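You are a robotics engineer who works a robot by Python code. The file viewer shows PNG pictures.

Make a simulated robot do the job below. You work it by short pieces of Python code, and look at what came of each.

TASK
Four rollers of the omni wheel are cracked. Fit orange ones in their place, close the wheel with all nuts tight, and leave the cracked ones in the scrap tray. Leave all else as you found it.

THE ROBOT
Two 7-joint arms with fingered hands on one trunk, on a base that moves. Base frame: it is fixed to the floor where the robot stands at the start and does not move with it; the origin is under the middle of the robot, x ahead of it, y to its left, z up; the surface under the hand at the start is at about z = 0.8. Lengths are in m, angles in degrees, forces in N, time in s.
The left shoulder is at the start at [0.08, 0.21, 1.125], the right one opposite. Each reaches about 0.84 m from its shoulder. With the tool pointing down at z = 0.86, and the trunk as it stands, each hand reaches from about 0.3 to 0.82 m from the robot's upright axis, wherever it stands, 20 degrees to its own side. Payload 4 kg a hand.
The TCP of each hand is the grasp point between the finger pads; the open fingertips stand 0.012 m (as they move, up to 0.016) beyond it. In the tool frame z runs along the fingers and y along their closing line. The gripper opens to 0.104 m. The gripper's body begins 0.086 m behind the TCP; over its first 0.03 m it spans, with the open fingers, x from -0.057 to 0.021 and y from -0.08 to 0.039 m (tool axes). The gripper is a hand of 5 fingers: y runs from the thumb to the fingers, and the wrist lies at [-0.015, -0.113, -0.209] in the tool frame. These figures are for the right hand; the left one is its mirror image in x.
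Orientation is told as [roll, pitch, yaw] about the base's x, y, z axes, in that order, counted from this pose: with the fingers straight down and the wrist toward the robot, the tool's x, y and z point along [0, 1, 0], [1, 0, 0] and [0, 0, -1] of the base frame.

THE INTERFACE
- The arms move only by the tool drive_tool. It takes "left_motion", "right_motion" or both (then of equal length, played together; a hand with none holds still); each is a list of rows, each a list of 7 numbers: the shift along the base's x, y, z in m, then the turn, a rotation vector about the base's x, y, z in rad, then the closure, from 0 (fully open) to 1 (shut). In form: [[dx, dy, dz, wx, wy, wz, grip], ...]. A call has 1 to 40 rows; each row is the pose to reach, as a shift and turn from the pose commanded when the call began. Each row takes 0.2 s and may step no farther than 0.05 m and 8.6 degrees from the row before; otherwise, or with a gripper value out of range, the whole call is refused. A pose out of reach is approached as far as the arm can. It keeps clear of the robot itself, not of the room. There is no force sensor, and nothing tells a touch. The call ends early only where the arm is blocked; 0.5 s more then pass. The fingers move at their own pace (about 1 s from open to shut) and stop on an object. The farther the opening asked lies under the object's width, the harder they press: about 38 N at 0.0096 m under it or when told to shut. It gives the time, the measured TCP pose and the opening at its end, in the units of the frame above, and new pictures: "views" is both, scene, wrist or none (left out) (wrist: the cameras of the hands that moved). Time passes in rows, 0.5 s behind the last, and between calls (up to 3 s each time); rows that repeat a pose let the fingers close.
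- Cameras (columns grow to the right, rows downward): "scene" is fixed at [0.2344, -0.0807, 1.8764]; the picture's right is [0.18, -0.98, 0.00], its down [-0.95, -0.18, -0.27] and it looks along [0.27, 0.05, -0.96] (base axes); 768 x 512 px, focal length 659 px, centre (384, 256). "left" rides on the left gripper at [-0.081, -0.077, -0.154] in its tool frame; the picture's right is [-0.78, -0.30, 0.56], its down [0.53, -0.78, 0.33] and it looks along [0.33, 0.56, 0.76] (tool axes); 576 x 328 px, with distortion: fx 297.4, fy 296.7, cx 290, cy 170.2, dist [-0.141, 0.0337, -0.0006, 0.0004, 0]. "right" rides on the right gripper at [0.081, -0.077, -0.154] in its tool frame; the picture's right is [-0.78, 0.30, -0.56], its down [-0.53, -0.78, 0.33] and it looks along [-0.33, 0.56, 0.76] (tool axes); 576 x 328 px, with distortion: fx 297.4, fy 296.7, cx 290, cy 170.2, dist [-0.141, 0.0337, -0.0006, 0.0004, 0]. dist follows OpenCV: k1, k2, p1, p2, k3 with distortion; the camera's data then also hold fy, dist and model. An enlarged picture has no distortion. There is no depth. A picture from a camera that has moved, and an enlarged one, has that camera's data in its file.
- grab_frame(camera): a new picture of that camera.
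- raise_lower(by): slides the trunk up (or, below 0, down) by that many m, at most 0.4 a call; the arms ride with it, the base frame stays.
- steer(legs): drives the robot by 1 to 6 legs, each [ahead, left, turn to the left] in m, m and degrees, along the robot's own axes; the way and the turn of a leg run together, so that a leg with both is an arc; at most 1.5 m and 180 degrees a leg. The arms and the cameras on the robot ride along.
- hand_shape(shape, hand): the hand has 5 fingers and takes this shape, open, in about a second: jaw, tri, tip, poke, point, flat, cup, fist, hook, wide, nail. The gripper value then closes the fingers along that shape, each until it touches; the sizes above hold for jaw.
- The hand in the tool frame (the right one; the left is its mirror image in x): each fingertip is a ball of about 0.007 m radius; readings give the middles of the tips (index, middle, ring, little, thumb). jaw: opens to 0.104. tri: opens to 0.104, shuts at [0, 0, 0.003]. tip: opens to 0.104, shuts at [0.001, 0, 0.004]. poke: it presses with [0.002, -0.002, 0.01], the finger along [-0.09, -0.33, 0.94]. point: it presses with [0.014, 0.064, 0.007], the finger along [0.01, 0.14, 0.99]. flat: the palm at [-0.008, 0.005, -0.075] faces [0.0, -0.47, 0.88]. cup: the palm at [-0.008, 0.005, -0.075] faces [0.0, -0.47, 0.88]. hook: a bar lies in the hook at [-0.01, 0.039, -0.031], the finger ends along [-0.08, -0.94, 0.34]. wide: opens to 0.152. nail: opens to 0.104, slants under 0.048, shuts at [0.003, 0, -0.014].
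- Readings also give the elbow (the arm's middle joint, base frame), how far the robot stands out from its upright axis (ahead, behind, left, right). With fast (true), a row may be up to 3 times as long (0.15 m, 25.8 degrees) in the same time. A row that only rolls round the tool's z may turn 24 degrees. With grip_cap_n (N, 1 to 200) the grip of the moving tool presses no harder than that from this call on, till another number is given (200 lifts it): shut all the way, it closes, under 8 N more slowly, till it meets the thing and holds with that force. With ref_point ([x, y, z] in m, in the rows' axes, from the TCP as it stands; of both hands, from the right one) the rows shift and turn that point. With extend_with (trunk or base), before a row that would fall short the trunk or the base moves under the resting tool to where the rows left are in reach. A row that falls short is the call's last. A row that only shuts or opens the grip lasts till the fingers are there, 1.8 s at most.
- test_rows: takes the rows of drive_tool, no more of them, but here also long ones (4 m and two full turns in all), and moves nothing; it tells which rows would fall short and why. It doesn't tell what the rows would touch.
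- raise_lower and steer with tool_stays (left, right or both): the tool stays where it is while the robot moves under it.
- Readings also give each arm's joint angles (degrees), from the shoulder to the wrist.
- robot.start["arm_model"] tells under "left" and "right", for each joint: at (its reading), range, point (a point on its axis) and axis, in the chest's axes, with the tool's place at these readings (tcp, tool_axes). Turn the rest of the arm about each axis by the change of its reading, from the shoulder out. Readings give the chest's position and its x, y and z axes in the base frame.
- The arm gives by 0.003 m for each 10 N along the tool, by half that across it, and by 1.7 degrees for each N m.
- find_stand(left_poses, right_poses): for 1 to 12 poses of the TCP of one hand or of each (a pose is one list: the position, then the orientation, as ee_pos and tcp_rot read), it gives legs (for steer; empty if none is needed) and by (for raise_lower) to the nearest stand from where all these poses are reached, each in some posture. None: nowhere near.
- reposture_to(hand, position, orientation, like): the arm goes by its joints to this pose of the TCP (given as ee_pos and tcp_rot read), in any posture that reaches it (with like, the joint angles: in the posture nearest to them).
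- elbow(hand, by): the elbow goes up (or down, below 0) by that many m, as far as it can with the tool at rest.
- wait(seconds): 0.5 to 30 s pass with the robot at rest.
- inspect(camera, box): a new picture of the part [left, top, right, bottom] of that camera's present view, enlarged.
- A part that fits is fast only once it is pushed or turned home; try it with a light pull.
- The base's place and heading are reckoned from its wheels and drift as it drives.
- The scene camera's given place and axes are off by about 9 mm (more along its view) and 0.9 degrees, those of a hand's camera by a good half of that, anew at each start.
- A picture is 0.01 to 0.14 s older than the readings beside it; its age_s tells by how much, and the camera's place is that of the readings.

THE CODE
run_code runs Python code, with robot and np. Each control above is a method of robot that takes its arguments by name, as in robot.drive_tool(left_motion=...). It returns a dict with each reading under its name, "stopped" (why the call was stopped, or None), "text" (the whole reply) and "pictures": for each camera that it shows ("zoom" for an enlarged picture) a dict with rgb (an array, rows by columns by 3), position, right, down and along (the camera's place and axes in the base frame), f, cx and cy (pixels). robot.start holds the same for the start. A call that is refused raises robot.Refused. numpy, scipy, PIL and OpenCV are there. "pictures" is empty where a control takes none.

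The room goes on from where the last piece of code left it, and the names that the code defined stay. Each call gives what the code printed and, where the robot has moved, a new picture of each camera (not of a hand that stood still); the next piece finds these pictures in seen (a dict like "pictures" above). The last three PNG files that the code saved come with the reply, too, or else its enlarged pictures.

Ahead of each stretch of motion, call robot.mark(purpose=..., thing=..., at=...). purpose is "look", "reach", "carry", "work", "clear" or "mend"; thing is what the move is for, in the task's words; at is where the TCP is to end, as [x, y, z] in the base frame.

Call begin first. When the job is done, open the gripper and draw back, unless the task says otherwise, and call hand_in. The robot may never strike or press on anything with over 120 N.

Request:
begin()

```text
The code runs in /workdir/runs/start0.
time: 0.0
left_ee_pos: [0.4842, 0.3116, 1.1261]
left_tcp_rot: [0.0, 0.1, 0.0]
left_grip_width: 0.1038
left_shape: jaw
left_fingertips: [[-0.0064, 0.0578, 0.0031], [0.0106, 0.059, 0.0043], [0.0281, 0.0606, -0.0001], [0.043, 0.0568, -0.0188], [0.0, -0.0585, 0.002]]
left_joint angles: [50.8, 85.3, -32.8, 95.4, 63.3, -115.4, 23.5]
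left_elbow: [0.2576, 0.4465, 1.084]
right_ee_pos: [0.5853, -0.0833, 1.0989]
right_tcp_rot: [0.0, 0.1, 0.0]
right_grip_width: 0.1036
right_shape: jaw
right_fingertips: [[0.006, 0.0581, 0.003], [-0.0111, 0.0589, 0.0042], [-0.0279, 0.0594, 0.0004], [-0.0435, 0.057, -0.0188], [0.0004, -0.059, 0.0028]]
right_joint angles: [-27.8, 77.7, 17.7, 77.2, -30.6, -112.4, -4.2]
right_elbow: [0.3328, -0.0682, 1.0441]
trunk travel left (down, up): [-0.5, 0.34]
robot x, y, heading: [0.0005, 0.0002, -0.1]
stands out: [0.662, 0.27, 0.523, 0.296]
chest position: [0.0042, 0.0018, 1.1244]
chest axes: [[1.0, 0.0, -0.003], [0.0, 1.0, -0.0012], [0.003, 0.0012, 1.0]]
at 0 s; pictures: scene, right, left
```

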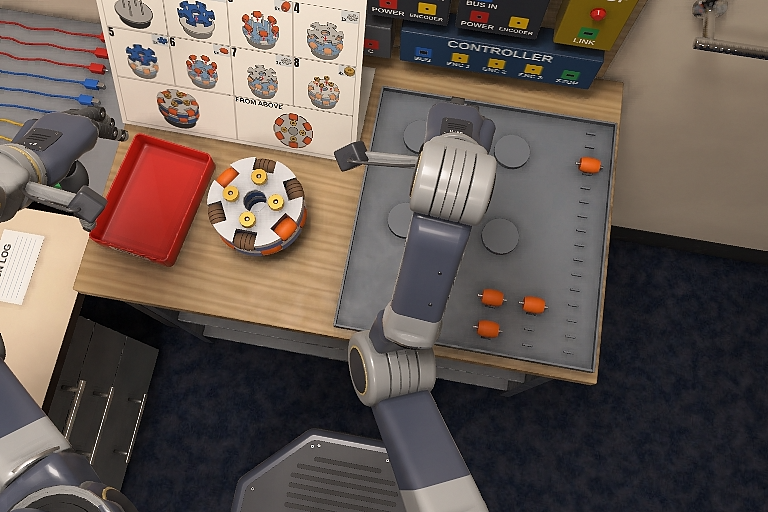

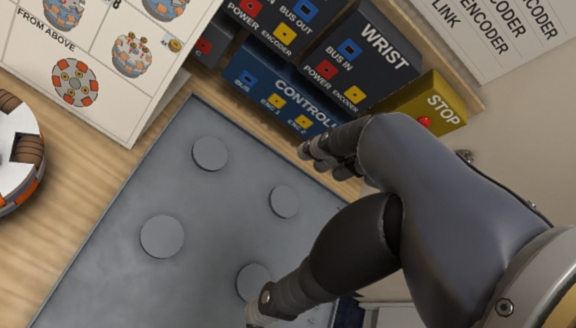

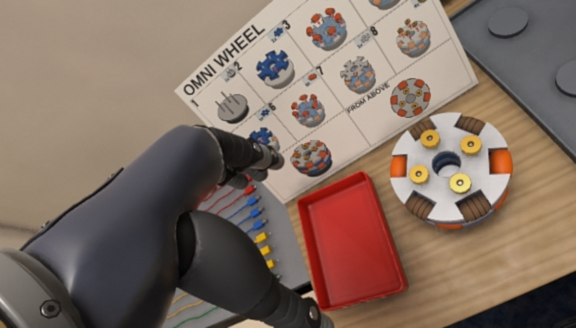

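```python
import numpy as np
from PIL import Image
print(robot.start.keys())
for k,v in robot.start['pictures'].items():
    print(k, {kk:(vv if kk!='rgb' else vv.shape) for kk,vv in v.items()})
print(robot.start['arm_model'])
r=robot.inspect(camera='scene',box=[190,140,330,270]); Image.fromarray(r['pictures']['zoom']['rgb']).save('a.png')
print({kk:(vv if kk!='rgb' else vv.shape) for kk,vv in r['pictures']['zoom'].items()})
r=robot.inspect(camera='scene',box=[100,0,380,160]); Image.fromarray(r['pictures']['zoom']['rgb']).save('b.png')
r=robot.inspect(camera='left',box=[375,100,525,240]); Image.fromarray(r['pictures']['zoom']['rgb']).save('c.png')
```

```text
dict_keys(['stopped', 'text', 'time', 'left_ee_pos', 'left_tcp_rot', 'left_grip_width', 'left_shape', 'left_fingertips', 'left_joint angles', 'left_elbow', 'right_ee_pos', 'right_tcp_rot', 'right_grip_width', 'right_shape', 'right_fingertips', 'right_joint angles', 'right_elbow', 'trunk travel left (down, up)', 'robot x, y, heading', 'stands out', 'chest position', 'chest axes', 'pictures', 'arm_model'])
scene {'position': array([ 0.2344, -0.0807,  1.8764]), 'right': array([ 0.1838, -0.983 ,  0.    ]), 'down': array([-0.9453, -0.1768, -0.2743]), 'along': array([ 0.2696,  0.0504, -0.9616]), 'f': 659.0, 'cx': 384.0, 'cy': 256.0, 'age_s': 0.084, 'rgb': (512, 768, 3)}
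right {'position': array([ 0.5076, -0.0023,  1.2524]), 'right': array([ 0.2963, -0.7757,  0.5572]), 'down': array([-0.7777, -0.5347, -0.3307]), 'along': array([ 0.5544, -0.3353, -0.7617]), 'f': 297.4, 'cx': 290.0, 'cy': 170.2, 'fy': 296.7, 'dist': array([-0.141 ,  0.0337, -0.0006,  0.0004,  0.    ]), 'model': 'radial', 'age_s': 0.038, 'rgb': (328, 576, 3)}
left {'position': array([0.4072, 0.229 , 1.2804]), 'right': array([-0.2966, -0.777 , -0.5552]), 'down': array([-0.7773,  0.5342, -0.3324]), 'along': array([ 0.555 ,  0.333 , -0.7624]), 'f': 297.4, 'cx': 290.0, 'cy': 170.2, 'fy': 296.7, 'dist': array([-0.141 ,  0.0337, -0.0006,  0.0004,  0.    ]), 'model': 'radial', 'age_s': 0.029, 'rgb': (328, 576, 3)}
{'left': {'at': [50.81, 85.35, -32.77, 95.39, 63.27, -115.44, 23.52], 'range': [[-107.0, 107.0], [-66.0, 124.0], [-147.0, 147.0], [2.0, 147.0], [-164.0, 164.0], [-115.0, 115.0], [-172.0, 172.0]], 'point': [[0.0765, 0.2085, 0.0706], [0.0767, 0.2086, 0.0006], [0.1334, 0.2781, -0.0065], [0.2565, 0.4462, -0.0397], [0.2814, 0.3967, 0.0412], [0.3628, 0.3229, 0.2131], [0.4051, 0.323, 0.1574]], 'axis': [[-0.003, -0.0012, 1.0], [0.7751, -0.6319, 0.0015], [-0.63, -0.7726, 0.0783], [0.6256, -0.5646, -0.5384], [-0.399, 0.3616, -0.8427], [-0.3174, -0.9166, -0.243], [-0.6055, -0.0013, 0.7958]], 'slides': [False, False, False, False, False, False, False], 'tcp': [0.4772, 0.3082, 0.0044], 'tool_axes': [[-0.0002, 1.0, 0.0015], [1.0, 0.0002, 0.0047], [0.0047, 0.0015, -1.0]]}, 'right': {'at': [-27.84, 77.72, 17.7, 77.15, -30.64, -112.4, -4.24], 'range': [[-107.0, 107.0], [-66.0, 124.0], [-147.0, 147.0], [2.0, 147.0], [-164.0, 164.0], [-115.0, 115.0], [-172.0, 172.0]], 'point': [[0.0765, -0.2115, 0.0701], [0.0767, -0.2114, 0.0001], [0.1545, -0.1703, -0.0188], [0.3297, -0.0709, -0.0815], [0.3625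, -0.0873, 0.0095], [0.4651, -0.1014, 0.1853], [0.5075, -0.1014, 0.1296]], 'axis': [[0.003, 0.0012, -1.0], [0.467, -0.8843, 0.0003], [0.8647, 0.4565, -0.2096], [0.3885, -0.8723, -0.297], [0.5027, -0.0694, 0.8617], [-0.0593, -0.9972, -0.0458], [0.6058, 0.0005, -0.7956]], 'slides': [False, False, False, False, False, False, False], 'tcp': [0.5796, -0.0863, -0.0234], 'tool_axes': [[0.0004, 1.0, 0.001], [1.0, -0.0004, 0.005], [0.005, 0.001, -1.0]]}}
{'position': array([ 0.2344, -0.0807,  1.8764]), 'right': array([ 0.1838, -0.983 ,  0.    ]), 'down': array([-0.9453, -0.1768, -0.2743]), 'along': array([ 0.2696,  0.0504, -0.9616]), 'f': 2595.5, 'cx': 872.4, 'cy': 456.9, 'age_s': 0.084, 'rgb': (512, 768, 3)}
at 0 s; pictures: a.png, b.png, c.png
```

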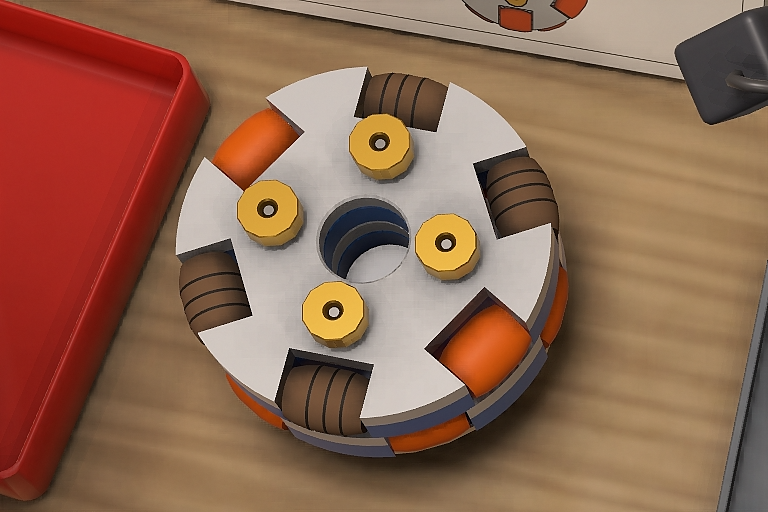

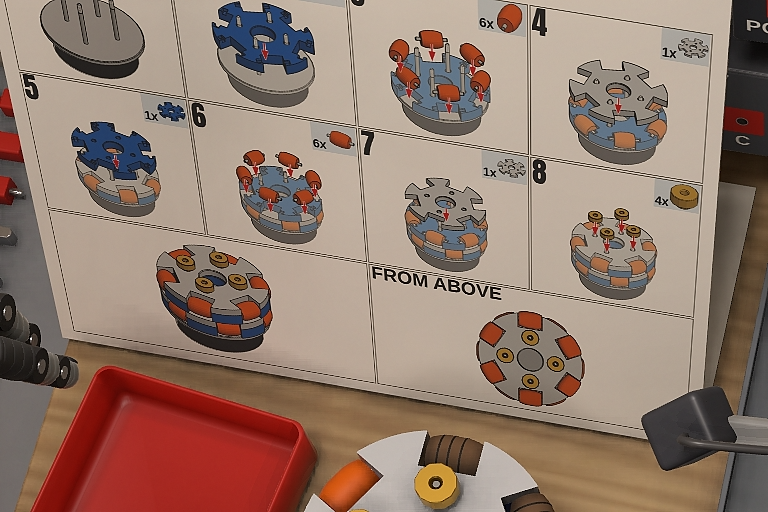

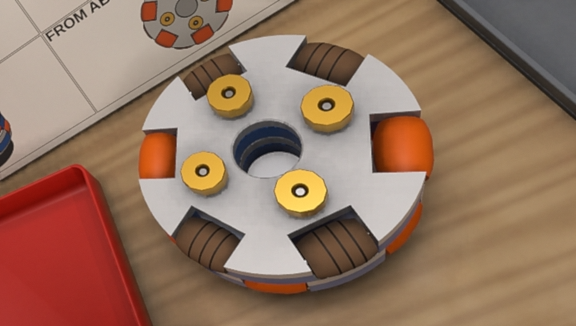

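```python
def zoom(cam,box,name=None):
    r=robot.inspect(camera=cam,box=box); p=r['pictures']['zoom']
    if name: Image.fromarray(p['rgb']).save(name)
    return p
z1=zoom('scene',[455,275,575,355],'a.png')
z2=zoom('left',[170,0,480,200],'b.png')
z3=zoom('scene',[330,70,640,390],'c.png')
```

```text
at 0 s; pictures: a.png, b.png, c.png
```

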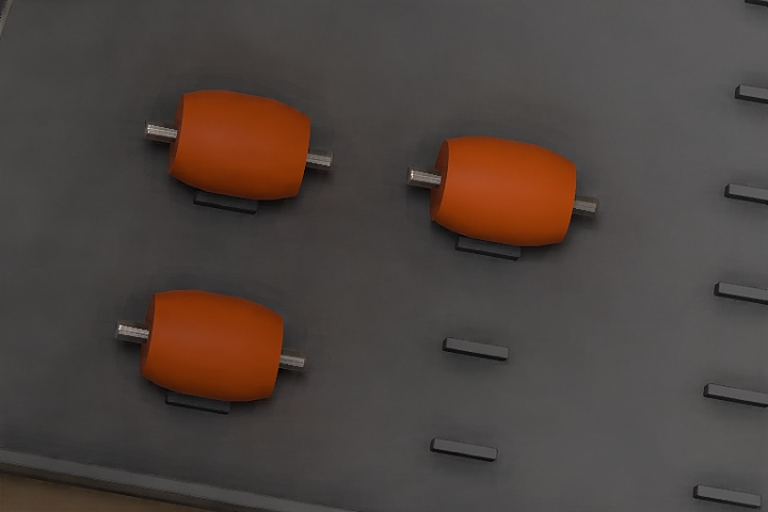

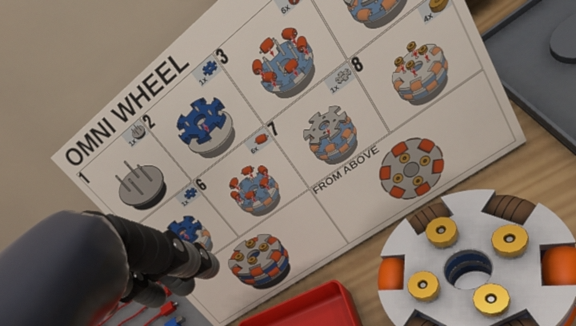

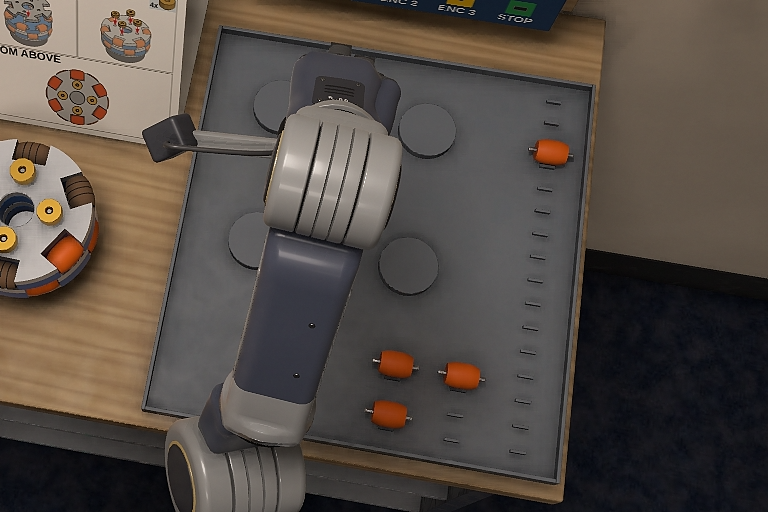

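```python
z4=zoom('scene',[225,0,365,110],'a.png')
z5=zoom('scene',[105,0,245,130],'b.png')
z6=zoom('right',[0,80,130,230],'c.png')
```

```text
at 0 s; pictures: a.png, b.png, c.png
```

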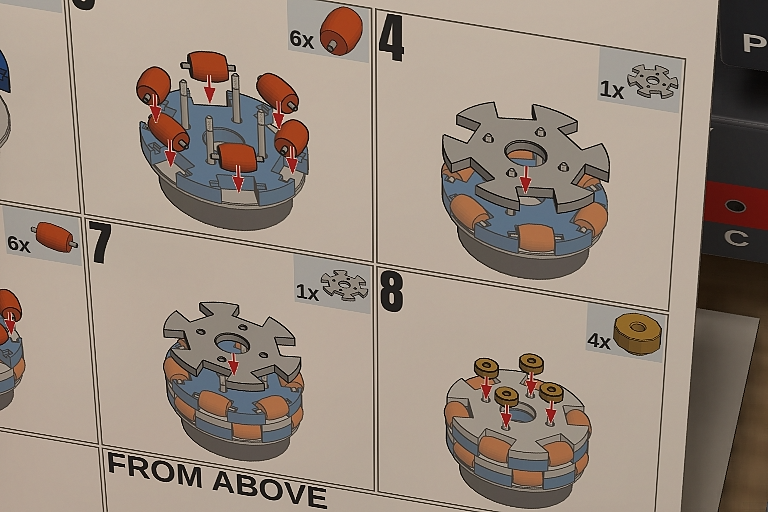

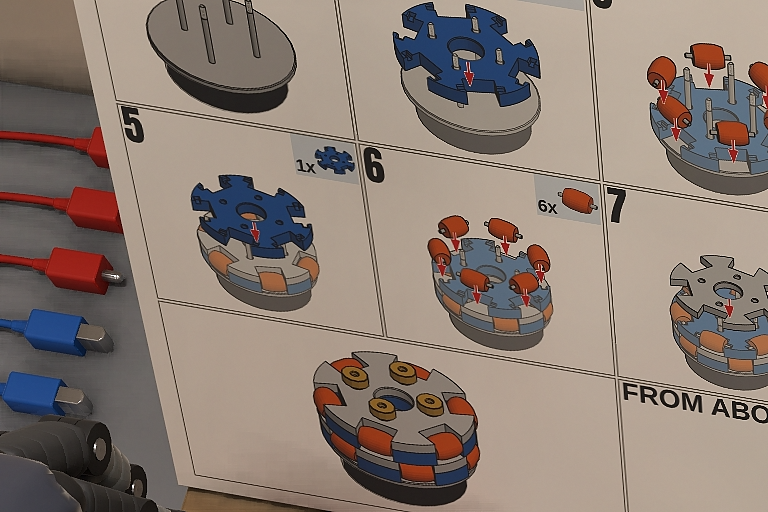

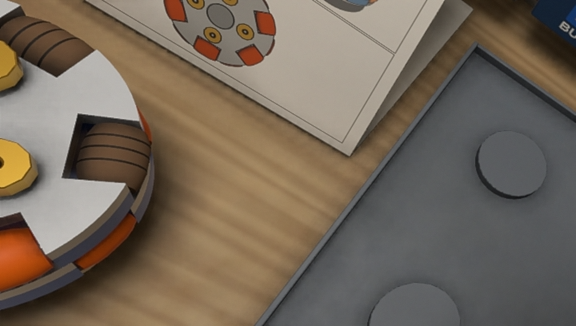

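```python
import cv2, pickle
from scipy.spatial.transform import Rotation as Rot
from scipy.optimize import least_squares
def cam_axes(p): return np.array([p['right'],p['down'],p['along']]).T
def ray(p,u,v):
    fy=p.get('fy',p['f'])
    if 'dist' in p and p['dist'] is not None:
        K=np.array([[p['f'],0,p['cx']],[0,fy,p['cy']],[0,0,1]])
        x,y=cv2.undistortPoints(np.array([[[u,v]]],float),K,np.array(p['dist'],float))[0,0]
    else: x,y=(u-p['cx'])/p['f'],(v-p['cy'])/fy
    d=cam_axes(p)@np.array([x,y,1.]); return np.array(p['position']),d/np.linalg.norm(d)
def onz(p,u,v,z):
    o,d=ray(p,u,v); return o+d*(z-o[2])/d[2]
def proj(p,X):
    X=np.atleast_2d(X); c=(X-p['position'])@cam_axes(p); x=c[:,0]/c[:,2]; y=c[:,1]/c[:,2]
    if 'dist' in p and p['dist'] is not None:
        k1,k2,p1,p2,k3=p['dist']; r2=x*x+y*y; k=1+k1*r2+k2*r2*r2+k3*r2**3
        x,y=x*k+2*p1*x*y+p2*(r2+2*x*x), y*k+p1*(r2+2*y*y)+2*p2*x*y
    return np.c_[p['f']*x+p['cx'],p.get('fy',p['f'])*y+p['cy']]
def tri(rays):
    A=np.zeros((3,3));b=np.zeros(3)
    for o,d in rays:
        M=np.eye(3)-np.outer(d,d);A+=M;b+=M@o
    X=np.linalg.solve(A,b); return X,[np.linalg.norm((np.eye(3)-np.outer(d,d))@(X-o)) for o,d in rays]
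S0=zoom('scene',[195,150,323,262],'a.png')
L0=zoom('left',[380,105,520,235],'b.png')
for p in (S0,L0): print({k:v for k,v in p.items() if k!='rgb'})
def nut_holes(p,minarea=300):
    im=p['rgb']; hsv=cv2.cvtColor(im,cv2.COLOR_RGB2HSV)
    m=((hsv[...,0]>=17)&(hsv[...,0]<=32)&(hsv[...,1]>110)&(hsv[...,2]>150)).astype(np.uint8)
    cs,h=cv2.findContours(m,cv2.RETR_CCOMP,cv2.CHAIN_APPROX_NONE)
    out=[]
    for i,c in enumerate(cs):
        par=h[0][i][3]
        if par>=0 and cv2.contourArea(cs[par])>minarea and cv2.contourArea(c)>minarea/15 and len(c)>8:
            e=cv2.fitEllipse(c); eo=cv2.fitEllipse(cs[par]); out.append((e,eo))
    return out
for p in (S0,L0):
    for e,eo in nut_holes(p): print(np.round(e[0],1),np.round(e[1],1),np.round(eo[0],1),np.round(eo[1],1))
    print()
```

```text
{'position': array([ 0.2344, -0.0807,  1.8764]), 'right': array([ 0.1838, -0.983 ,  0.    ]), 'down': array([-0.9453, -0.1768, -0.2743]), 'along': array([ 0.2696,  0.0504, -0.9616]), 'f': 3012.6, 'cx': 955.4, 'cy': 484.6, 'age_s': 0.084}
{'position': array([0.4072, 0.229 , 1.2804]), 'right': array([-0.2966, -0.777 , -0.5552]), 'down': array([-0.7773,  0.5342, -0.3324]), 'along': array([ 0.555 ,  0.333 , -0.7624]), 'f': 678.6, 'cx': -104.0, 'cy': 163.2, 'age_s': 0.029}
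[328.9 314.1] [24. 26.] [328.9 314.3] [64.7 70.1]
[459.5 235. ] [23.7 25.6] [459.7 235.1] [64.  69.5]
[252.8 195.7] [23.4 26.1] [253.  195.7] [63.1 69.6]
[382.6 118.4] [23.4 25.6] [382.6 118.5] [63.1 68.5]

[302.1 192.3] [16.2 19.9] [302.6 192.6] [45.1 54.9]
[196.6 170.9] [14.7 17.2] [197. 171.] [40.1 46.3]
[330.8  99.6] [15.5 20.4] [331.3  99.8] [41.7 54.5]
[224.9  86.5] [14.2 17.8] [225.3  86.7] [36.9 46. ]
at 0 s; pictures: a.png, b.png
```

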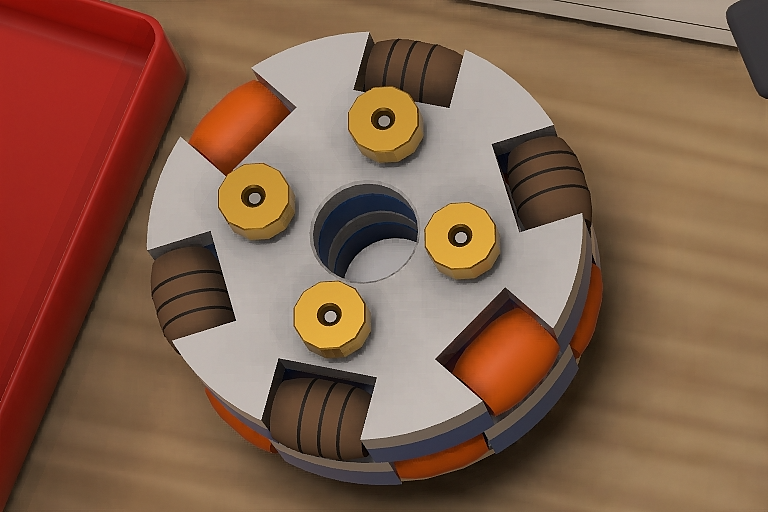

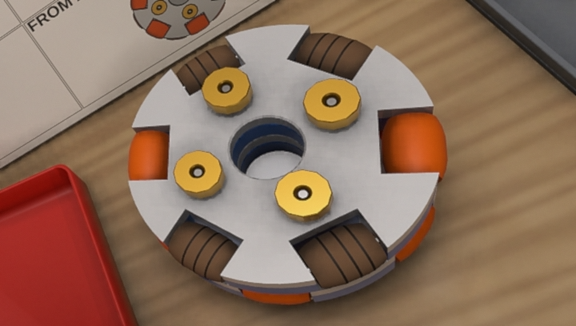

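```python
sN=[(328.9,314.1),(459.5,235.0),(252.8,195.7),(382.6,118.4)]
lN=[(302.1,192.3),(330.8,99.6),(196.6,170.9),(224.9,86.5)]
for a,b in zip(sN,lN):
    X,e=tri([ray(S0,*a),ray(L0,*b)]); print(X.round(4),np.round(e,4))
# plate corners
sC=[(484,401),(555,334),(506,289),(436,361),(362,440),(377,376),(279,358),(262,419)]
lC=[(438,173),(432,106),(379,111),(381,173),(387,240),(357,209),(289,241),(310,284)]
for a,b in zip(sC,lC):
    X,e=tri([ray(S0,*a),ray(L0,*b)]); print(X.round(4),np.round(e,4))
sc=robot.start['pictures']['scene']; lf=robot.start['pictures']['left']; rt=robot.start['pictures']['right']
for a,b in [((512,151),(284,201)),((500,236),(253,281))]:
    print('pad',tri([ray(sc,*a),ray(rt,*b)]))
print('corner',tri([ray(sc,383,87),ray(rt,192,93)]))
am=robot.start['arm_model']
def fk(hand,q,chest_p=None,chest_R=None,full=False):
    m=am[hand]; R=np.eye(3); t=np.zeros(3); pts=[]
    for i in range(7):
        a=np.array(m['axis'][i]);a=a/np.linalg.norm(a); p=np.array(m['point'][i])
        pts.append(R@p+t)
        Ri=Rot.from_rotvec(a*np.radians(q[i]-m['at'][i])).as_matrix()
        t=R@(p-Ri@p)+t; R=R@Ri
    P=R@np.array(m['tcp'])+t; A=R@np.array(m['tool_axes']).T
    cp=np.array(robot.start['chest position']) if chest_p is None else np.array(chest_p)
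    cR=np.array(robot.start['chest axes']).T if chest_R is None else chest_R
    if full: return cp+cR@P,cR@A,[cp+cR@p for p in pts]
    return cp+cR@P,cR@A
print(fk('left',robot.start['left_joint angles']),fk('right',robot.start['right_joint angles']))
R0=np.array([[0,1,0],[1,0,0],[0,0,-1.]]).T
def Rtool(rpy): return Rot.from_euler('xyz',rpy,degrees=True).as_matrix()@R0
print(robot.test_rows(left_motion=[[0.08,-0.12,-0.23,0,0,0,0.5]])['text'])
```

```text
[0.5261 0.1918 0.9023] [0.0015 0.0015]
[0.5619 0.1543 0.9019] [0.0021 0.0021]
[0.5631 0.2274 0.9036] [0.0014 0.0014]
[0.599  0.19   0.9027] [0.002 0.002]
[0.5101 0.137  0.8834] [0.0022 0.0022]
[0.5397 0.1183 0.8822] [0.0013 0.0013]
[0.5506 0.1379 0.8854] [0.0024 0.0024]
[0.5214 0.1561 0.8854] [0.0015 0.0015]
[0.4897 0.1739 0.888 ] [0.0001 0.0001]
[0.5116 0.1749 0.8856] [0.0021 0.0021]
[0.5119 0.2093 0.887 ] [0.0016 0.0016]
[0.4912 0.2127 0.8777] [0.0022 0.0022]
pad (array([ 0.7690995 , -0.21237979,  0.80039199]), [np.float64(0.00022749604986263235), np.float64(0.0002274960498627147)])
pad (array([ 0.61263598, -0.214842  ,  0.78896025]), [np.float64(0.0010533170138923324), np.float64(0.0010533170138922146)])
corner (array([0.84313481, 0.03396559, 0.81576153]), [np.float64(0.0010532535080509523), np.float64(0.0010532535080509224)])
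(array([0.4815007 , 0.30974613, 1.12664265]), array([[ 1.00309731e-03,  1.00001423e+00,  1.29420906e-03],
       [ 1.00000135e+00, -9.92246087e-04, -1.61846286e-04],
       [-1.59611751e-04,  1.29406912e-03, -1.00001654e+00]])) (array([ 0.58377094, -0.08480064,  1.09939149]), array([[ 1.31621155e-03,  1.00001309e+00,  2.50138770e-03],
       [ 1.00000016e+00, -1.30948985e-03,  7.46985525e-04],
       [ 7.48264613e-04,  2.50080615e-03, -1.00001481e+00]]))
every row is in reach
left fingertips at the last pose, as now bent (base frame): [[0.621, 0.184, 0.893], [0.622, 0.201, 0.892], [0.623, 0.218, 0.896], [0.62, 0.233, 0.915], [0.504, 0.19, 0.894]]
at 0 s; pictures: scene
```

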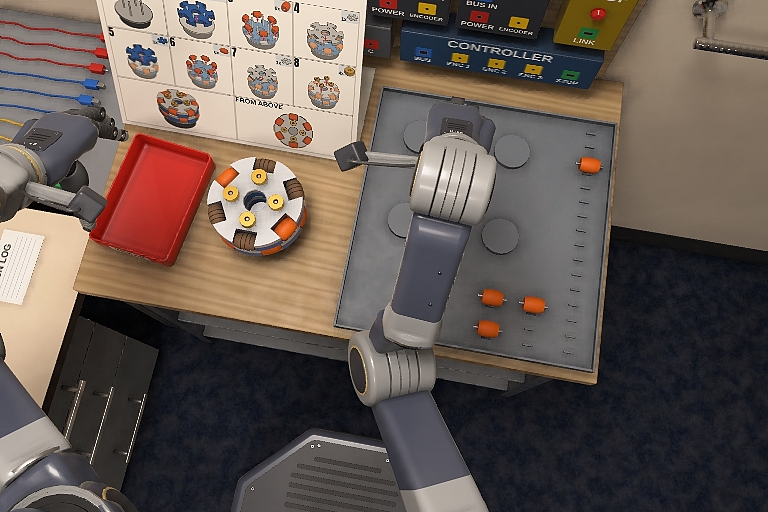

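```python
def rows_to(hand,poses,grip=0.5,st=None):
    st=st or robot.start
    P0=np.array(st[hand+'_ee_pos']); Rr=Rtool(st[hand+'_tcp_rot'])
    return [list(np.array(P)-P0)+list(Rot.from_matrix(Rtool(rpy)@Rr.T).as_rotvec())+[grip] for P,rpy in poses]
for hand in ('left','right'):
  for sgn in (1,-1):
    poses=[((0.5625,0.191,0.897),(0,0,sgn*y)) for y in range(0,180,10)]
    r=robot.test_rows(**{hand+'_motion':rows_to(hand,poses)})
    print(hand,sgn,r['text'][:900]); print()
# sheet points seen in scene and left
for a,b in [((360,156),(478,84)),((293,131),(410,97)),((178,107),(311,157)),((261,32),(325,29)),((197,21),(275,69)),((134,12),(231,107))]:
    print(tri([ray(sc,*a),ray(lf,*b)]))
```

```text
left 1 left hand would fall short: row 18 (row 18: joint 3, 6, 7 at its end (1 is at the shoulder); short by 0.003 m and 11.0 degrees; no clear posture reaches the last pose from here; it does with the base 0.1 m ahead and 0.0 to the left; it does with the tool turned by [-3.0, -15.0, 0.0] degrees about the base axes; with extend_with the robot looks for a place from which the rows are in reach)
left fingertips at the last pose, as now bent (base frame): [[0.505, 0.205, 0.894], [0.501, 0.189, 0.893], [0.497, 0.172, 0.897], [0.497, 0.157, 0.916], [0.619, 0.179, 0.895]]

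left -1 left hand would fall short: row 18 (row 18: joint 3, 5, 6 at its end (1 is at the shoulder); short by 0.003 m and 10.0 degrees; no clear posture reaches the last pose from here; it does with the base 0.1 m ahead and 0.0 to the left; it does with the tool turned by [3.0, -15.0, 0.0] degrees about the base axes; with extend_with the robot looks for a place from which the rows are in reach)
left fingertips at the last pose, as now bent (base frame): [[0.503, 0.185, 0.894], [0.505, 0.168, 0.893], [0.507, 0.151, 0.897], [0.512, 0.137, 0.916], [0.619, 0.2, 0.895]]

right 1 right hand would fall short: row 12, 13, 14, 15, 16, 17, 18 (row 12: joint 4 at its end (1 is at the shoulder); short by 0.002 m and 5.0 degrees; no clear posture reaches the last pose from here; it does with the base 0.141 m ahead and 0.141 to the left; with extend_with the robot looks for a place from which the rows are in reach)
right fingertips at the last pose, as now bent (base frame): [[0.504, 0.194, 0.894], [0.506, 0.211, 0.893], [0.509, 0.227, 0.897], [0.513, 0.242, 0.916], [0.62, 0.179, 0.895]]

right -1 right hand would fall short: row 6, 7, 8, 9, 10, 11, 12, 13, 14, 15, 16, 17, 18 (row 6: joint 4 at its end (1 is at the shoulder); short by 0.001 m and 10.0 degrees; no clear posture reaches the last pose from here; it does with the base 0.141 m ahead and 0.141 to the left; with extend_with the robot looks for a place from which the rows are in reach)
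right fingertips at the last pose, as now bent (base frame): [[0.506, 0.174, 0.894], [0.502, 0.19, 0.893], [0.499, 0.207, 0.897], [0.499, 0.222, 0.916], [0.62, 0.2, 0.895]]

(array([0.71300449, 0.05236521, 0.76870711]), [np.float64(0.010073159312802227), np.float64(0.010073159312802041)])
(array([0.71514354, 0.16852119, 0.83917507]), [np.float64(0.0022737919883994585), np.float64(0.002273791988399436)])
(array([0.71697949, 0.36892215, 0.85409724]), [np.float64(0.002278833152147478), np.float64(0.0022788331521472233)])
(array([0.80272214, 0.21896927, 0.98875717]), [np.float64(0.0008863586342337112), np.float64(0.0008863586342338399)])
(array([0.80147012, 0.31893184, 0.99134652]), [np.float64(0.0022487042919851993), np.float64(0.002248704291985226)])
(array([0.80049716, 0.41970281, 0.9901568 ]), [np.float64(0.0028561759033342436), np.float64(0.0028561759033342527)])
at 0 s; pictures: scene
```

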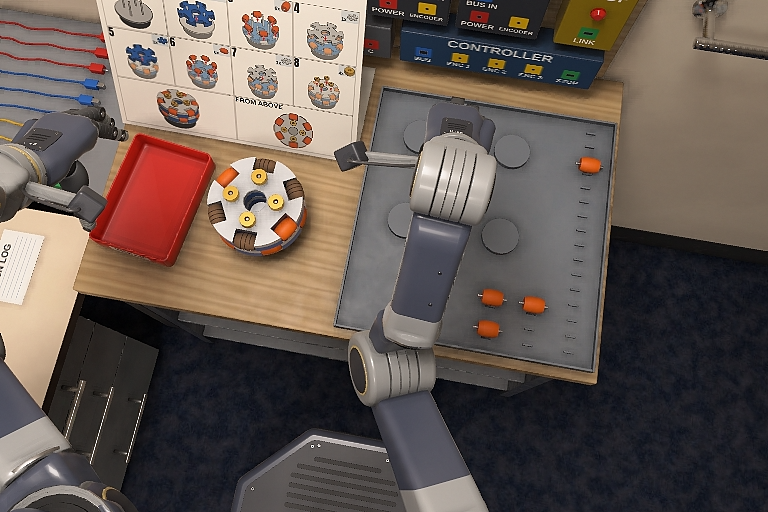

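```python
for n,uv,z in [('table FL',(75,290),0.8),('table FR',(597,383),0.8),('tray FL',(335,326),0.81),('tray FR',(596,371),0.81),('tray BL',(383,87),0.81),('tray BR',(618,123),0.81),
 ('red a',(138,133),0.83),('red b',(214,154),0.83),('red c',(170,266),0.83),('red d',(90,236),0.83),
 ('pad1',(405,219),0.81),('pad2',(500,236),0.81),('pad3',(512,151),0.81),('pad4',(420,136),0.81),
 ('sp1',(491,298),0.816),('sp2',(534,305),0.816),('sp3',(488,329),0.816),('sp4',(590,165),0.816)]:
    print(n,onz(sc,*uv,z).round(3))
for y in (-20,0,20):
  for P in [(0.46,-0.01,0.815),(0.52,-0.06,0.815)]:
    r=robot.test_rows(left_motion=rows_to('left',[(P,(0,0,-45+y))])); print(P,y,r['text'][:200].split('\n')[0])
r=robot.test_rows(right_motion=rows_to('right',[((0.50,-0.33,1.03),(0,0,0))])); print(r['text'])
```

```text
table FL [0.383 0.473 0.8  ]
table FR [ 0.39 -0.4   0.8 ]
tray FL [0.402 0.032 0.81 ]
tray FR [ 0.407 -0.394  0.81 ]
tray BL [0.847 0.036 0.81 ]
tray BR [ 0.853 -0.39   0.81 ]
red a [0.668 0.437 0.83 ]
red b [0.654 0.297 0.83 ]
red c [0.446 0.317 0.83 ]
red d [0.472 0.462 0.83 ]
pad1 [ 0.605 -0.048  0.81 ]
pad2 [ 0.604 -0.212  0.81 ]
pad3 [ 0.764 -0.211  0.81 ]
pad4 [ 0.763 -0.047  0.81 ]
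sp1 [ 0.493 -0.211  0.816]
sp2 [ 0.495 -0.282  0.816]
sp3 [ 0.442 -0.214  0.816]
sp4 [ 0.76  -0.348  0.816]
(0.46, -0.01, 0.815) -20 every row is in reach
(0.52, -0.06, 0.815) -20 every row is in reach
(0.46, -0.01, 0.815) 0 every row is in reach
(0.52, -0.06, 0.815) 0 every row is in reach
(0.46, -0.01, 0.815) 20 every row is in reach
(0.52, -0.06, 0.815) 20 every row is in reach
every row is in reach
right fingertips at the last pose, as now bent (base frame): [[0.558, -0.325, 1.027], [0.559, -0.342, 1.026], [0.559, -0.359, 1.03], [0.556, -0.374, 1.049], [0.441, -0.331, 1.028]]
at 0 s; pictures: scene
```

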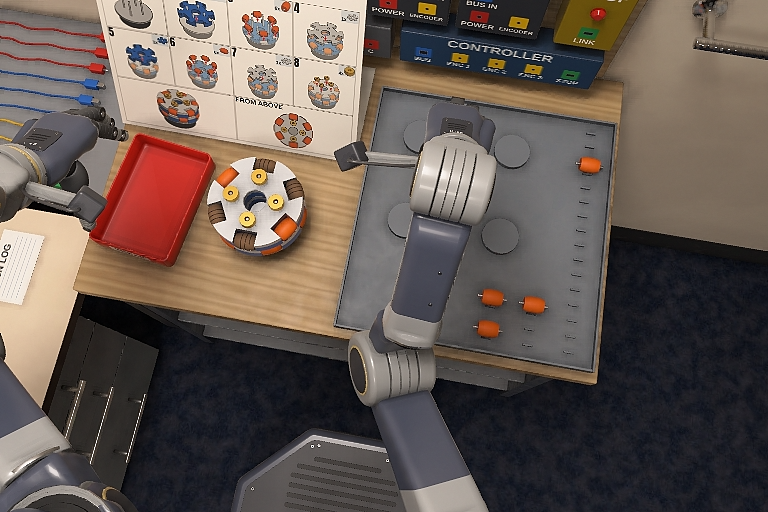

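```python
from scipy.spatial.transform import Slerp
ST=robot.start
CMD={h:[np.array(ST[h+'_ee_pos'],float),Rtool(ST[h+'_tcp_rot']),0.0] for h in ('left','right')}
LOG=[]
def rpy_of(R): return Rot.from_matrix(R@R0.T).as_euler('xyz',degrees=True)
def upd(r):
    global ST
    ST=r; LOG.append({k:v for k,v in r.items() if k!='pictures'})
    return r
def show(h,r=None):
    r=r or ST
    print(h,'t',r['time'],'pos',r[h+'_ee_pos'],'rot',r[h+'_tcp_rot'],'w',r[h+'_grip_width'],'err',np.round((np.array(r[h+'_ee_pos'])-CMD[h][0])*1000,1),
          np.round(np.degrees(Rot.from_matrix(Rtool(r[h+'_tcp_rot'])@CMD[h][1].T).as_rotvec()),1),'stop',r['stopped'])
def seg(a,b,n=None,vmax=0.04,wmax=8.0,ease=True):
    # a,b: [pos,R,grip] -> list of poses (without a)
    d=np.linalg.norm(b[0]-a[0]); rv=Rot.from_matrix(b[1]@a[1].T).as_rotvec(); ang=np.degrees(np.linalg.norm(rv))
    if n is None:
        n0=max(d/vmax,ang/wmax,1e-6); n=max(1,int(np.ceil(n0+(1.0 if ease and n0>1.5 else 0))))
    w=np.ones(n)
    if ease and n>=3: w[0]=w[-1]=0.5
    s=np.cumsum(w)/w.sum()
    return [[a[0]+(b[0]-a[0])*t,Rot.from_rotvec(rv*t).as_matrix()@a[1],a[2]+(b[2]-a[2])*t] for t in s]
def PO(p,rpy,g): return [np.array(p,float),Rtool(rpy) if np.ndim(rpy)==1 else np.array(rpy),float(g)]
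def rows_of(h,poses):
    P0,Rr,_=CMD[h]
    return [[float(x) for x in list(p-P0)+list(Rot.from_matrix(R@Rr.T).as_rotvec())+[min(1,max(0,g))]] for p,R,g in poses]
def drive(left=None,right=None,views='none',**kw):
    n=max(len(left or []),len(right or [])); a={}
    for h,ps in (('left',left),('right',right)):
        if ps: a[h+'_motion']=rows_of(h,list(ps)+[ps[-1]]*(n-len(ps)))
    r=upd(robot.drive_tool(views=views,**a,**kw))
    for h,ps in (('left',left),('right',right)):
        if ps:
            CMD[h]=[ps[-1][0].copy(),ps[-1][1].copy(),ps[-1][2]]; show(h)
    if r['stopped']: print(r['text'])
    return r
VIEWS=[]
def snap(cam,box=None,name=None,tag=''):
    p=robot.inspect(camera=cam,box=box)['pictures']['zoom'] if box is not None else robot.grab_frame(camera=cam)['pictures'][cam]
    p=dict(p); p['cam']=cam; p['tag']=tag
    if cam!='scene': p['tcp']=np.array(ST[cam+'_ee_pos']); p['Rt']=Rtool(ST[cam+'_tcp_rot'])
    VIEWS.append(p); p['id']=len(VIEWS)-1
    if name: Image.fromarray(p['rgb']).save(name)
    return p
for p,c in ((S0,'scene'),(L0,'left')):
    p['cam']=c; p['tag']='start'; VIEWS.append(p); p['id']=len(VIEWS)-1
L0['tcp']=np.array(ST['left_ee_pos']); L0['Rt']=Rtool(ST['left_tcp_rot'])
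Rstart=snap('right',tag='start'); Rz0=snap('right',[0,80,130,230],tag='start')
robot.mark(purpose='reach',thing='first nut of the omni wheel',at=[0.526,0.192,0.897])
r=upd(robot.hand_shape(shape='tri',hand='left')); print(r['text'])
r=drive(left=seg(CMD['left'],PO((0.515,0.235,1.03),(0,0,-50),0.35)),right=seg(CMD['right'],PO((0.52,-0.30,1.05),(0,0,0),0.0)))
print(r['text'])
```

```text
time: 0.9
left_ee_pos: [0.4839, 0.3117, 1.1263]
left_tcp_rot: [0.0, 0.1, 0.0]
left_grip_width: 0.1021
left_shape: tri
left_fingertips: [[-0.0077, 0.0575, 0.0032], [0.0084, 0.0587, 0.0045], [0.0242, -0.0072, -0.0497], [0.0357, -0.0095, -0.0552], [0.0, -0.0585, 0.002]]
left_joint angles: [50.8, 85.4, -32.7, 95.4, 63.3, -115.5, 23.5]
left_elbow: [0.2576, 0.4465, 1.084]
right_ee_pos: [0.5851, -0.0834, 1.0988]
right_tcp_rot: [0.0, 0.1, 0.0]
right_grip_width: 0.1036
right_shape: jaw
right_fingertips: [[0.006, 0.0581, 0.003], [-0.0111, 0.0589, 0.0042], [-0.0279, 0.0594, 0.0004], [-0.0435, 0.057, -0.0188], [0.0004, -0.059, 0.0028]]
right_joint angles: [-27.8, 77.7, 17.7, 77.2, -30.7, -112.4, -4.3]
right_elbow: [0.3318, -0.0684, 1.0407]
trunk travel left (down, up): [-0.5, 0.34]
robot x, y, heading: [0.0005, 0.0002, -0.1]
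stands out: [0.662, 0.27, 0.523, 0.296]
chest position: [0.0042, 0.0018, 1.1244]
chest axes: [[1.0, 0.0, -0.0029], [0.0, 1.0, -0.0013], [0.0029, 0.0013, 1.0]]
left t 3.6 pos [0.5132, 0.2335, 1.0317] rot [0.2, -0.1, -49.9] w 0.0669 err [-1.8 -1.5  1.7] [ 0.1 -0.2  0.1] stop None
right t 3.6 pos [0.5207, -0.3016, 1.0486] rot [0.0, 0.1, 0.0] w 0.1036 err [ 0.7 -1.6 -1.4] [0.  0.1 0. ] stop None
time: 3.6
left_ee_pos: [0.5132, 0.2335, 1.0317]
left_tcp_rot: [0.2, -0.1, -49.9]
left_grip_width: 0.0669
left_shape: tri
left_fingertips: [[-0.0089, 0.0416, 0.0036], [0.008, 0.0408, 0.004], [0.0255, -0.0062, -0.0555], [0.0366, -0.0082, -0.062], [0.0001, -0.0417, 0.0026]]
left_joint angles: [50.1, 76.6, -47.2, 87.9, 84.8, -95.9, -18.9]
left_elbow: [0.2552, 0.4394, 1.0398]
right_ee_pos: [0.5207, -0.3016, 1.0486]
right_tcp_rot: [0.0, 0.1, 0.0]
right_grip_width: 0.1036
right_shape: jaw
right_fingertips: [[0.006, 0.0581, 0.003], [-0.0111, 0.0589, 0.0042], [-0.0279, 0.0594, 0.0004], [-0.0435, 0.057, -0.0188], [0.0004, -0.059, 0.0028]]
right_joint angles: [-16.0, 76.6, 44.2, 97.2, -39.0, -115.8, -46.5]
right_elbow: [0.3529, -0.118, 1.0425]
left joints allow a turn about the tool's z of: [80.0, -110.0]
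right joints allow a turn about the tool's z of: [140.0, -70.0]
trunk travel left (down, up): [-0.5, 0.34]
robot x, y, heading: [0.0005, 0.0002, -0.1]
stands out: [0.597, 0.27, 0.515, 0.366]
chest position: [0.0035, 0.0005, 1.1242]
chest axes: [[1.0, 0.0, -0.003], [0.0, 1.0, -0.0007], [0.003, 0.0007, 1.0]]
at 4 s; pictures: scene, right, left, 029_zoom.png
```

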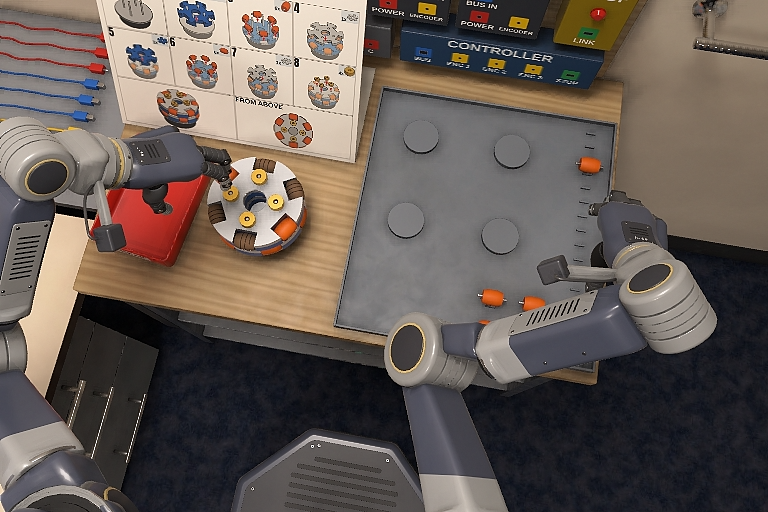

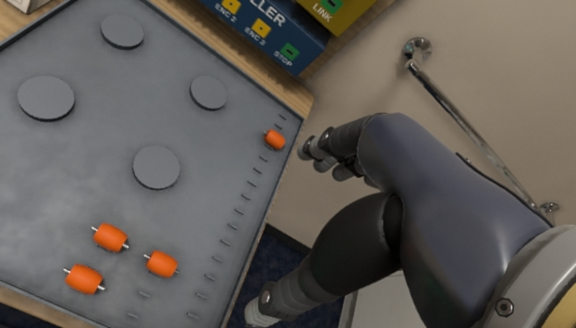

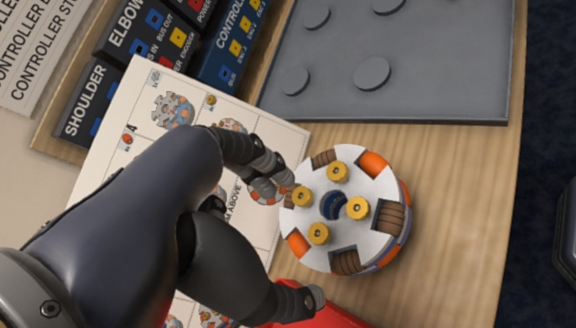

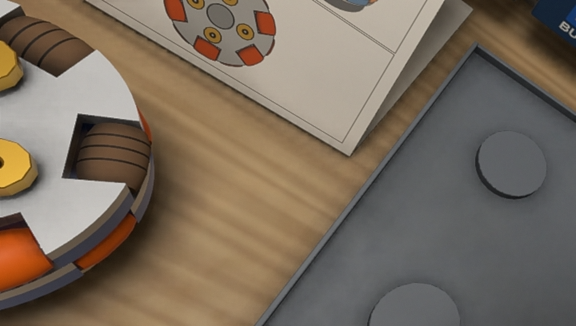

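```python
L1=snap('left',[270,135,420,285],'a.png',tag='L1'); L1f=snap('left',tag='L1')
R1f=snap('right',tag='R1'); R1a=snap('right',[50,210,200,305],tag='R1'); R1b=snap('right',[240,115,310,165],tag='R1')
Sfull=snap('scene',tag='S1')
print({k:v for k,v in L1.items() if k!='rgb'})
for e,eo in nut_holes(L1,200): print(np.round(e[0],1),np.round(e[1],1),np.round(eo[0],1),np.round(eo[1],1))
r=drive(left=seg(CMD['left'],PO((0.527,0.195,0.955),(0,0,-110),0.55)))
print(r['text'])
```

```text
{'position': array([0.4018, 0.2401, 1.1861]), 'right': array([-0.7824, -0.2712, -0.5605]), 'down': array([-0.0883,  0.9394, -0.3312]), 'along': array([ 0.6164, -0.2096, -0.759 ]), 'f': 617.0, 'cx': 167.4, 'cy': 75.2, 'age_s': 0.047, 'cam': 'left', 'tag': 'L1', 'tcp': array([0.5132, 0.2335, 1.0317]), 'Rt': array([[ 7.64912817e-01,  6.44122649e-01,  3.79427436e-03],
       [ 6.44124366e-01, -7.64920236e-01,  9.13380175e-04],
       [ 3.49064610e-03,  1.74532837e-03, -9.99992385e-01]]), 'id': 4}
[306.3 153.1] [17.3 18.7] [307.  153.3] [43.6 46.7]
[262.2  74.9] [15.1 18.4] [265.3  77.4] [28.  42.2]
left t 5.9 pos [0.527, 0.194, 0.9547] rot [0.1, -0.3, -109.9] w 0.0467 err [ 0.  -1.  -0.3] [-0.3  0.   0.1] stop None
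time: 5.9
left_ee_pos: [0.527, 0.194, 0.9547]
left_tcp_rot: [0.1, -0.3, -109.9]
left_grip_width: 0.0467
left_shape: tri
left_fingertips: [[-0.0078, 0.0297, 0.0036], [0.0089, 0.0306, 0.0034], [0.0249, -0.0069, -0.0567], [0.0359, -0.0081, -0.063], [0.0004, -0.0315, 0.0026]]
left_joint angles: [34.3, 78.7, -58.0, 58.5, 101.5, -107.9, -80.8]
left_elbow: [0.3117, 0.3915, 1.056]
right_ee_pos: [0.5206, -0.3019, 1.0486]
right_tcp_rot: [0.0, 0.1, 0.0]
right_grip_width: 0.1036
right_shape: jaw
right_fingertips: [[0.006, 0.0581, 0.003], [-0.0111, 0.0589, 0.0042], [-0.0279, 0.0594, 0.0004], [-0.0435, 0.057, -0.0188], [0.0004, -0.059, 0.0028]]
right_joint angles: [-16.0, 76.5, 44.2, 97.3, -39.0, -115.8, -46.5]
right_elbow: [0.3519, -0.1173, 1.0397]
left joints allow a turn about the tool's z of: [70.0, -260.0]
trunk travel left (down, up): [-0.5, 0.34]
robot x, y, heading: [0.0005, 0.0002, -0.1]
stands out: [0.632, 0.27, 0.463, 0.366]
chest position: [0.0038, 0.0002, 1.1244]
chest axes: [[1.0, 0.0, -0.0032], [0.0, 1.0, -0.0004], [0.0032, 0.0004, 1.0]]
at 6 s; pictures: scene, left, a.png
```

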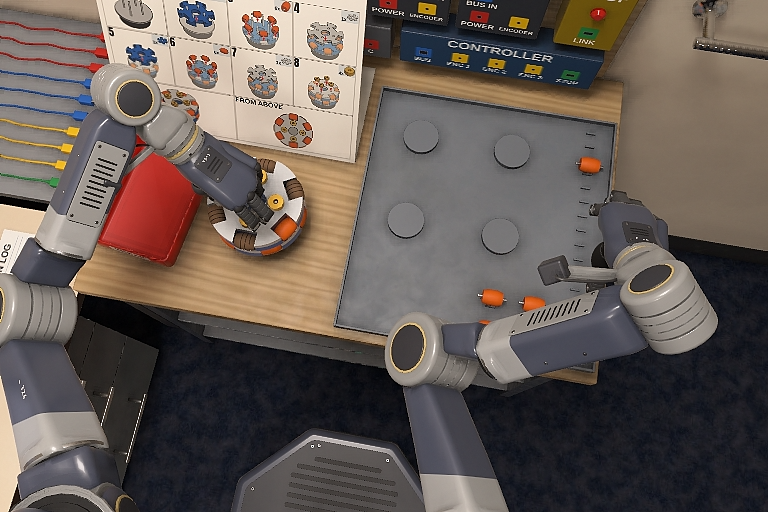

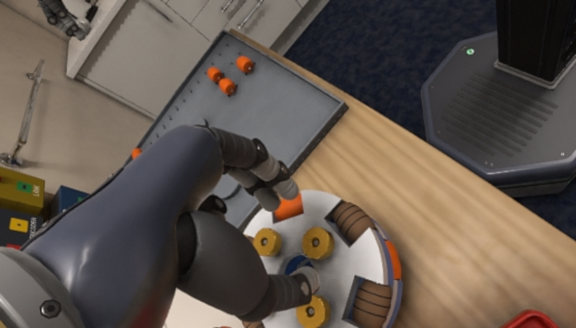

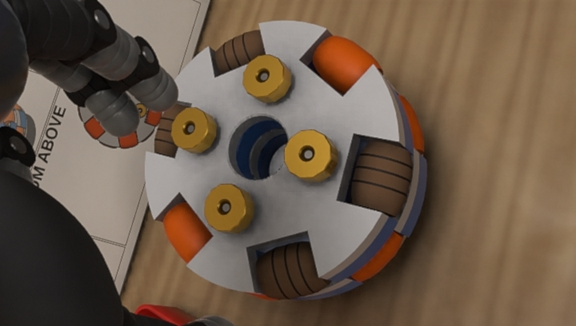

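```python
L2=snap('left',[240,180,410,328],'a.png',tag='L2'); L2f=snap('left',tag='L2')
L2a=snap('left',[245,215,345,272],'b.png',tag='L2')
L2b=snap('left',[240,150,350,328],'c.png',tag='L2')
```

```text
at 6 s; pictures: a.png, b.png, c.png
```

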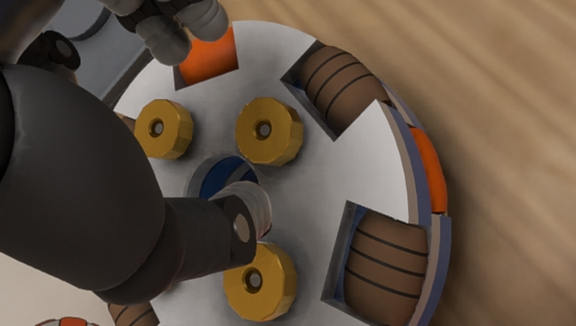

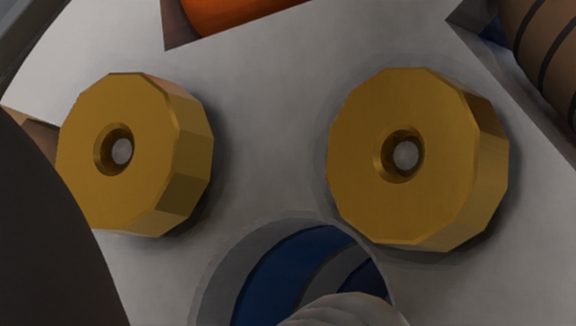

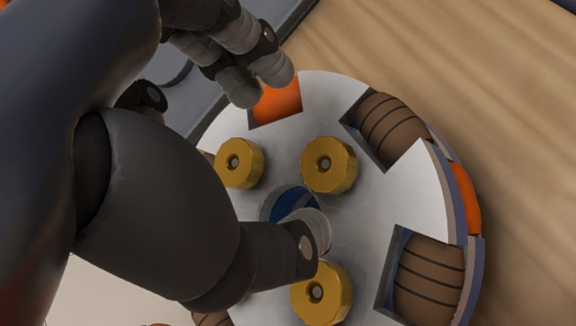

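```python
def stud_tips(p,minarea=200):
    im=p['rgb']; hsv=cv2.cvtColor(im,cv2.COLOR_RGB2HSV)
    m=((hsv[...,0]>=16)&(hsv[...,0]<=32)&(hsv[...,1]>150)&(hsv[...,2]>70)).astype(np.uint8)
    cs,h=cv2.findContours(m,cv2.RETR_CCOMP,cv2.CHAIN_APPROX_NONE); out=[]
    for i,c in enumerate(cs):
        par=h[0][i][3]
        if par>=0 and cv2.contourArea(cs[par])>minarea and cv2.contourArea(c)>minarea/15:
            mm=np.zeros(m.shape,np.uint8); cv2.drawContours(mm,[c],-1,1,-1)
            b=im[...,2].astype(float)*mm; t=0.55*np.percentile(b[mm>0],98)
            w=np.clip(b-t+8,0,16); ys,xs=np.nonzero(w); ww=w[ys,xs]
            out.append((round((xs*ww).sum()/ww.sum(),2),round((ys*ww).sum()/ww.sum(),2),len(xs)))
    return out
for p in (S0,L0,L1,L2,L2a,L2b): print(p['id'],stud_tips(p))
def up(p,name,s=2,pts=None,crop=None):
    im=p['rgb']
    x0,y0=0,0
    if crop: x0,y0,x1,y1=crop; im=im[y0:y1,x0:x1]
    im=cv2.resize(im,None,fx=s,fy=s,interpolation=cv2.INTER_CUBIC)
    if pts is not None:
        for q in pts:
            if np.all(np.isfinite(q)) and abs(q[0])<1e4 and abs(q[1])<1e4:
                cv2.circle(im,(int(round((q[0]-x0+.5)*s-.5)),int(round((q[1]-y0+.5)*s-.5))),1,(0,255,0),-1)
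    Image.fromarray(im).save(name)
up(L0,'a.png');up(L1,'b.png');up(L2,'c.png')
```

```text
0 [(np.float64(329.68), np.float64(316.55), 142), (np.float64(335.77), np.float64(303.12), 9), (np.float64(459.94), np.float64(237.66), 145), (np.float64(240.23), np.float64(198.23), 15), (np.float64(254.68), np.float64(198.25), 118), (np.float64(382.79), np.float64(121.22), 142)]
1 [(np.float64(304.65), np.float64(199.43), 64), (np.float64(302.51), np.float64(193.62), 67), (np.float64(197.44), np.float64(172.05), 48), (np.float64(331.1), np.float64(101.09), 60), (np.float64(225.54), np.float64(87.92), 47)]
4 [(np.float64(225.37), np.float64(207.18), 52), (np.float64(307.78), np.float64(154.02), 55), (np.float64(190.49), np.float64(128.22), 42), (np.float64(263.76), np.float64(76.11), 41)]
10 [(np.float64(284.84), np.float64(301.4), 25), (np.float64(254.69), np.float64(279.71), 120), (np.float64(158.34), np.float64(128.05), 68), (np.float64(281.36), np.float64(158.86), 28), (np.float64(264.47), np.float64(129.74), 108)]
12 [(np.float64(121.53), np.float64(150.76), 419), (np.float64(405.53), np.float64(155.06), 589)]
13 [(np.float64(316.71), np.float64(291.71), 90), (np.float64(234.53), np.float64(162.15), 55), (np.float64(325.04), np.float64(163.54), 78)]
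at 6 s; pictures: a.png, b.png, c.png
```

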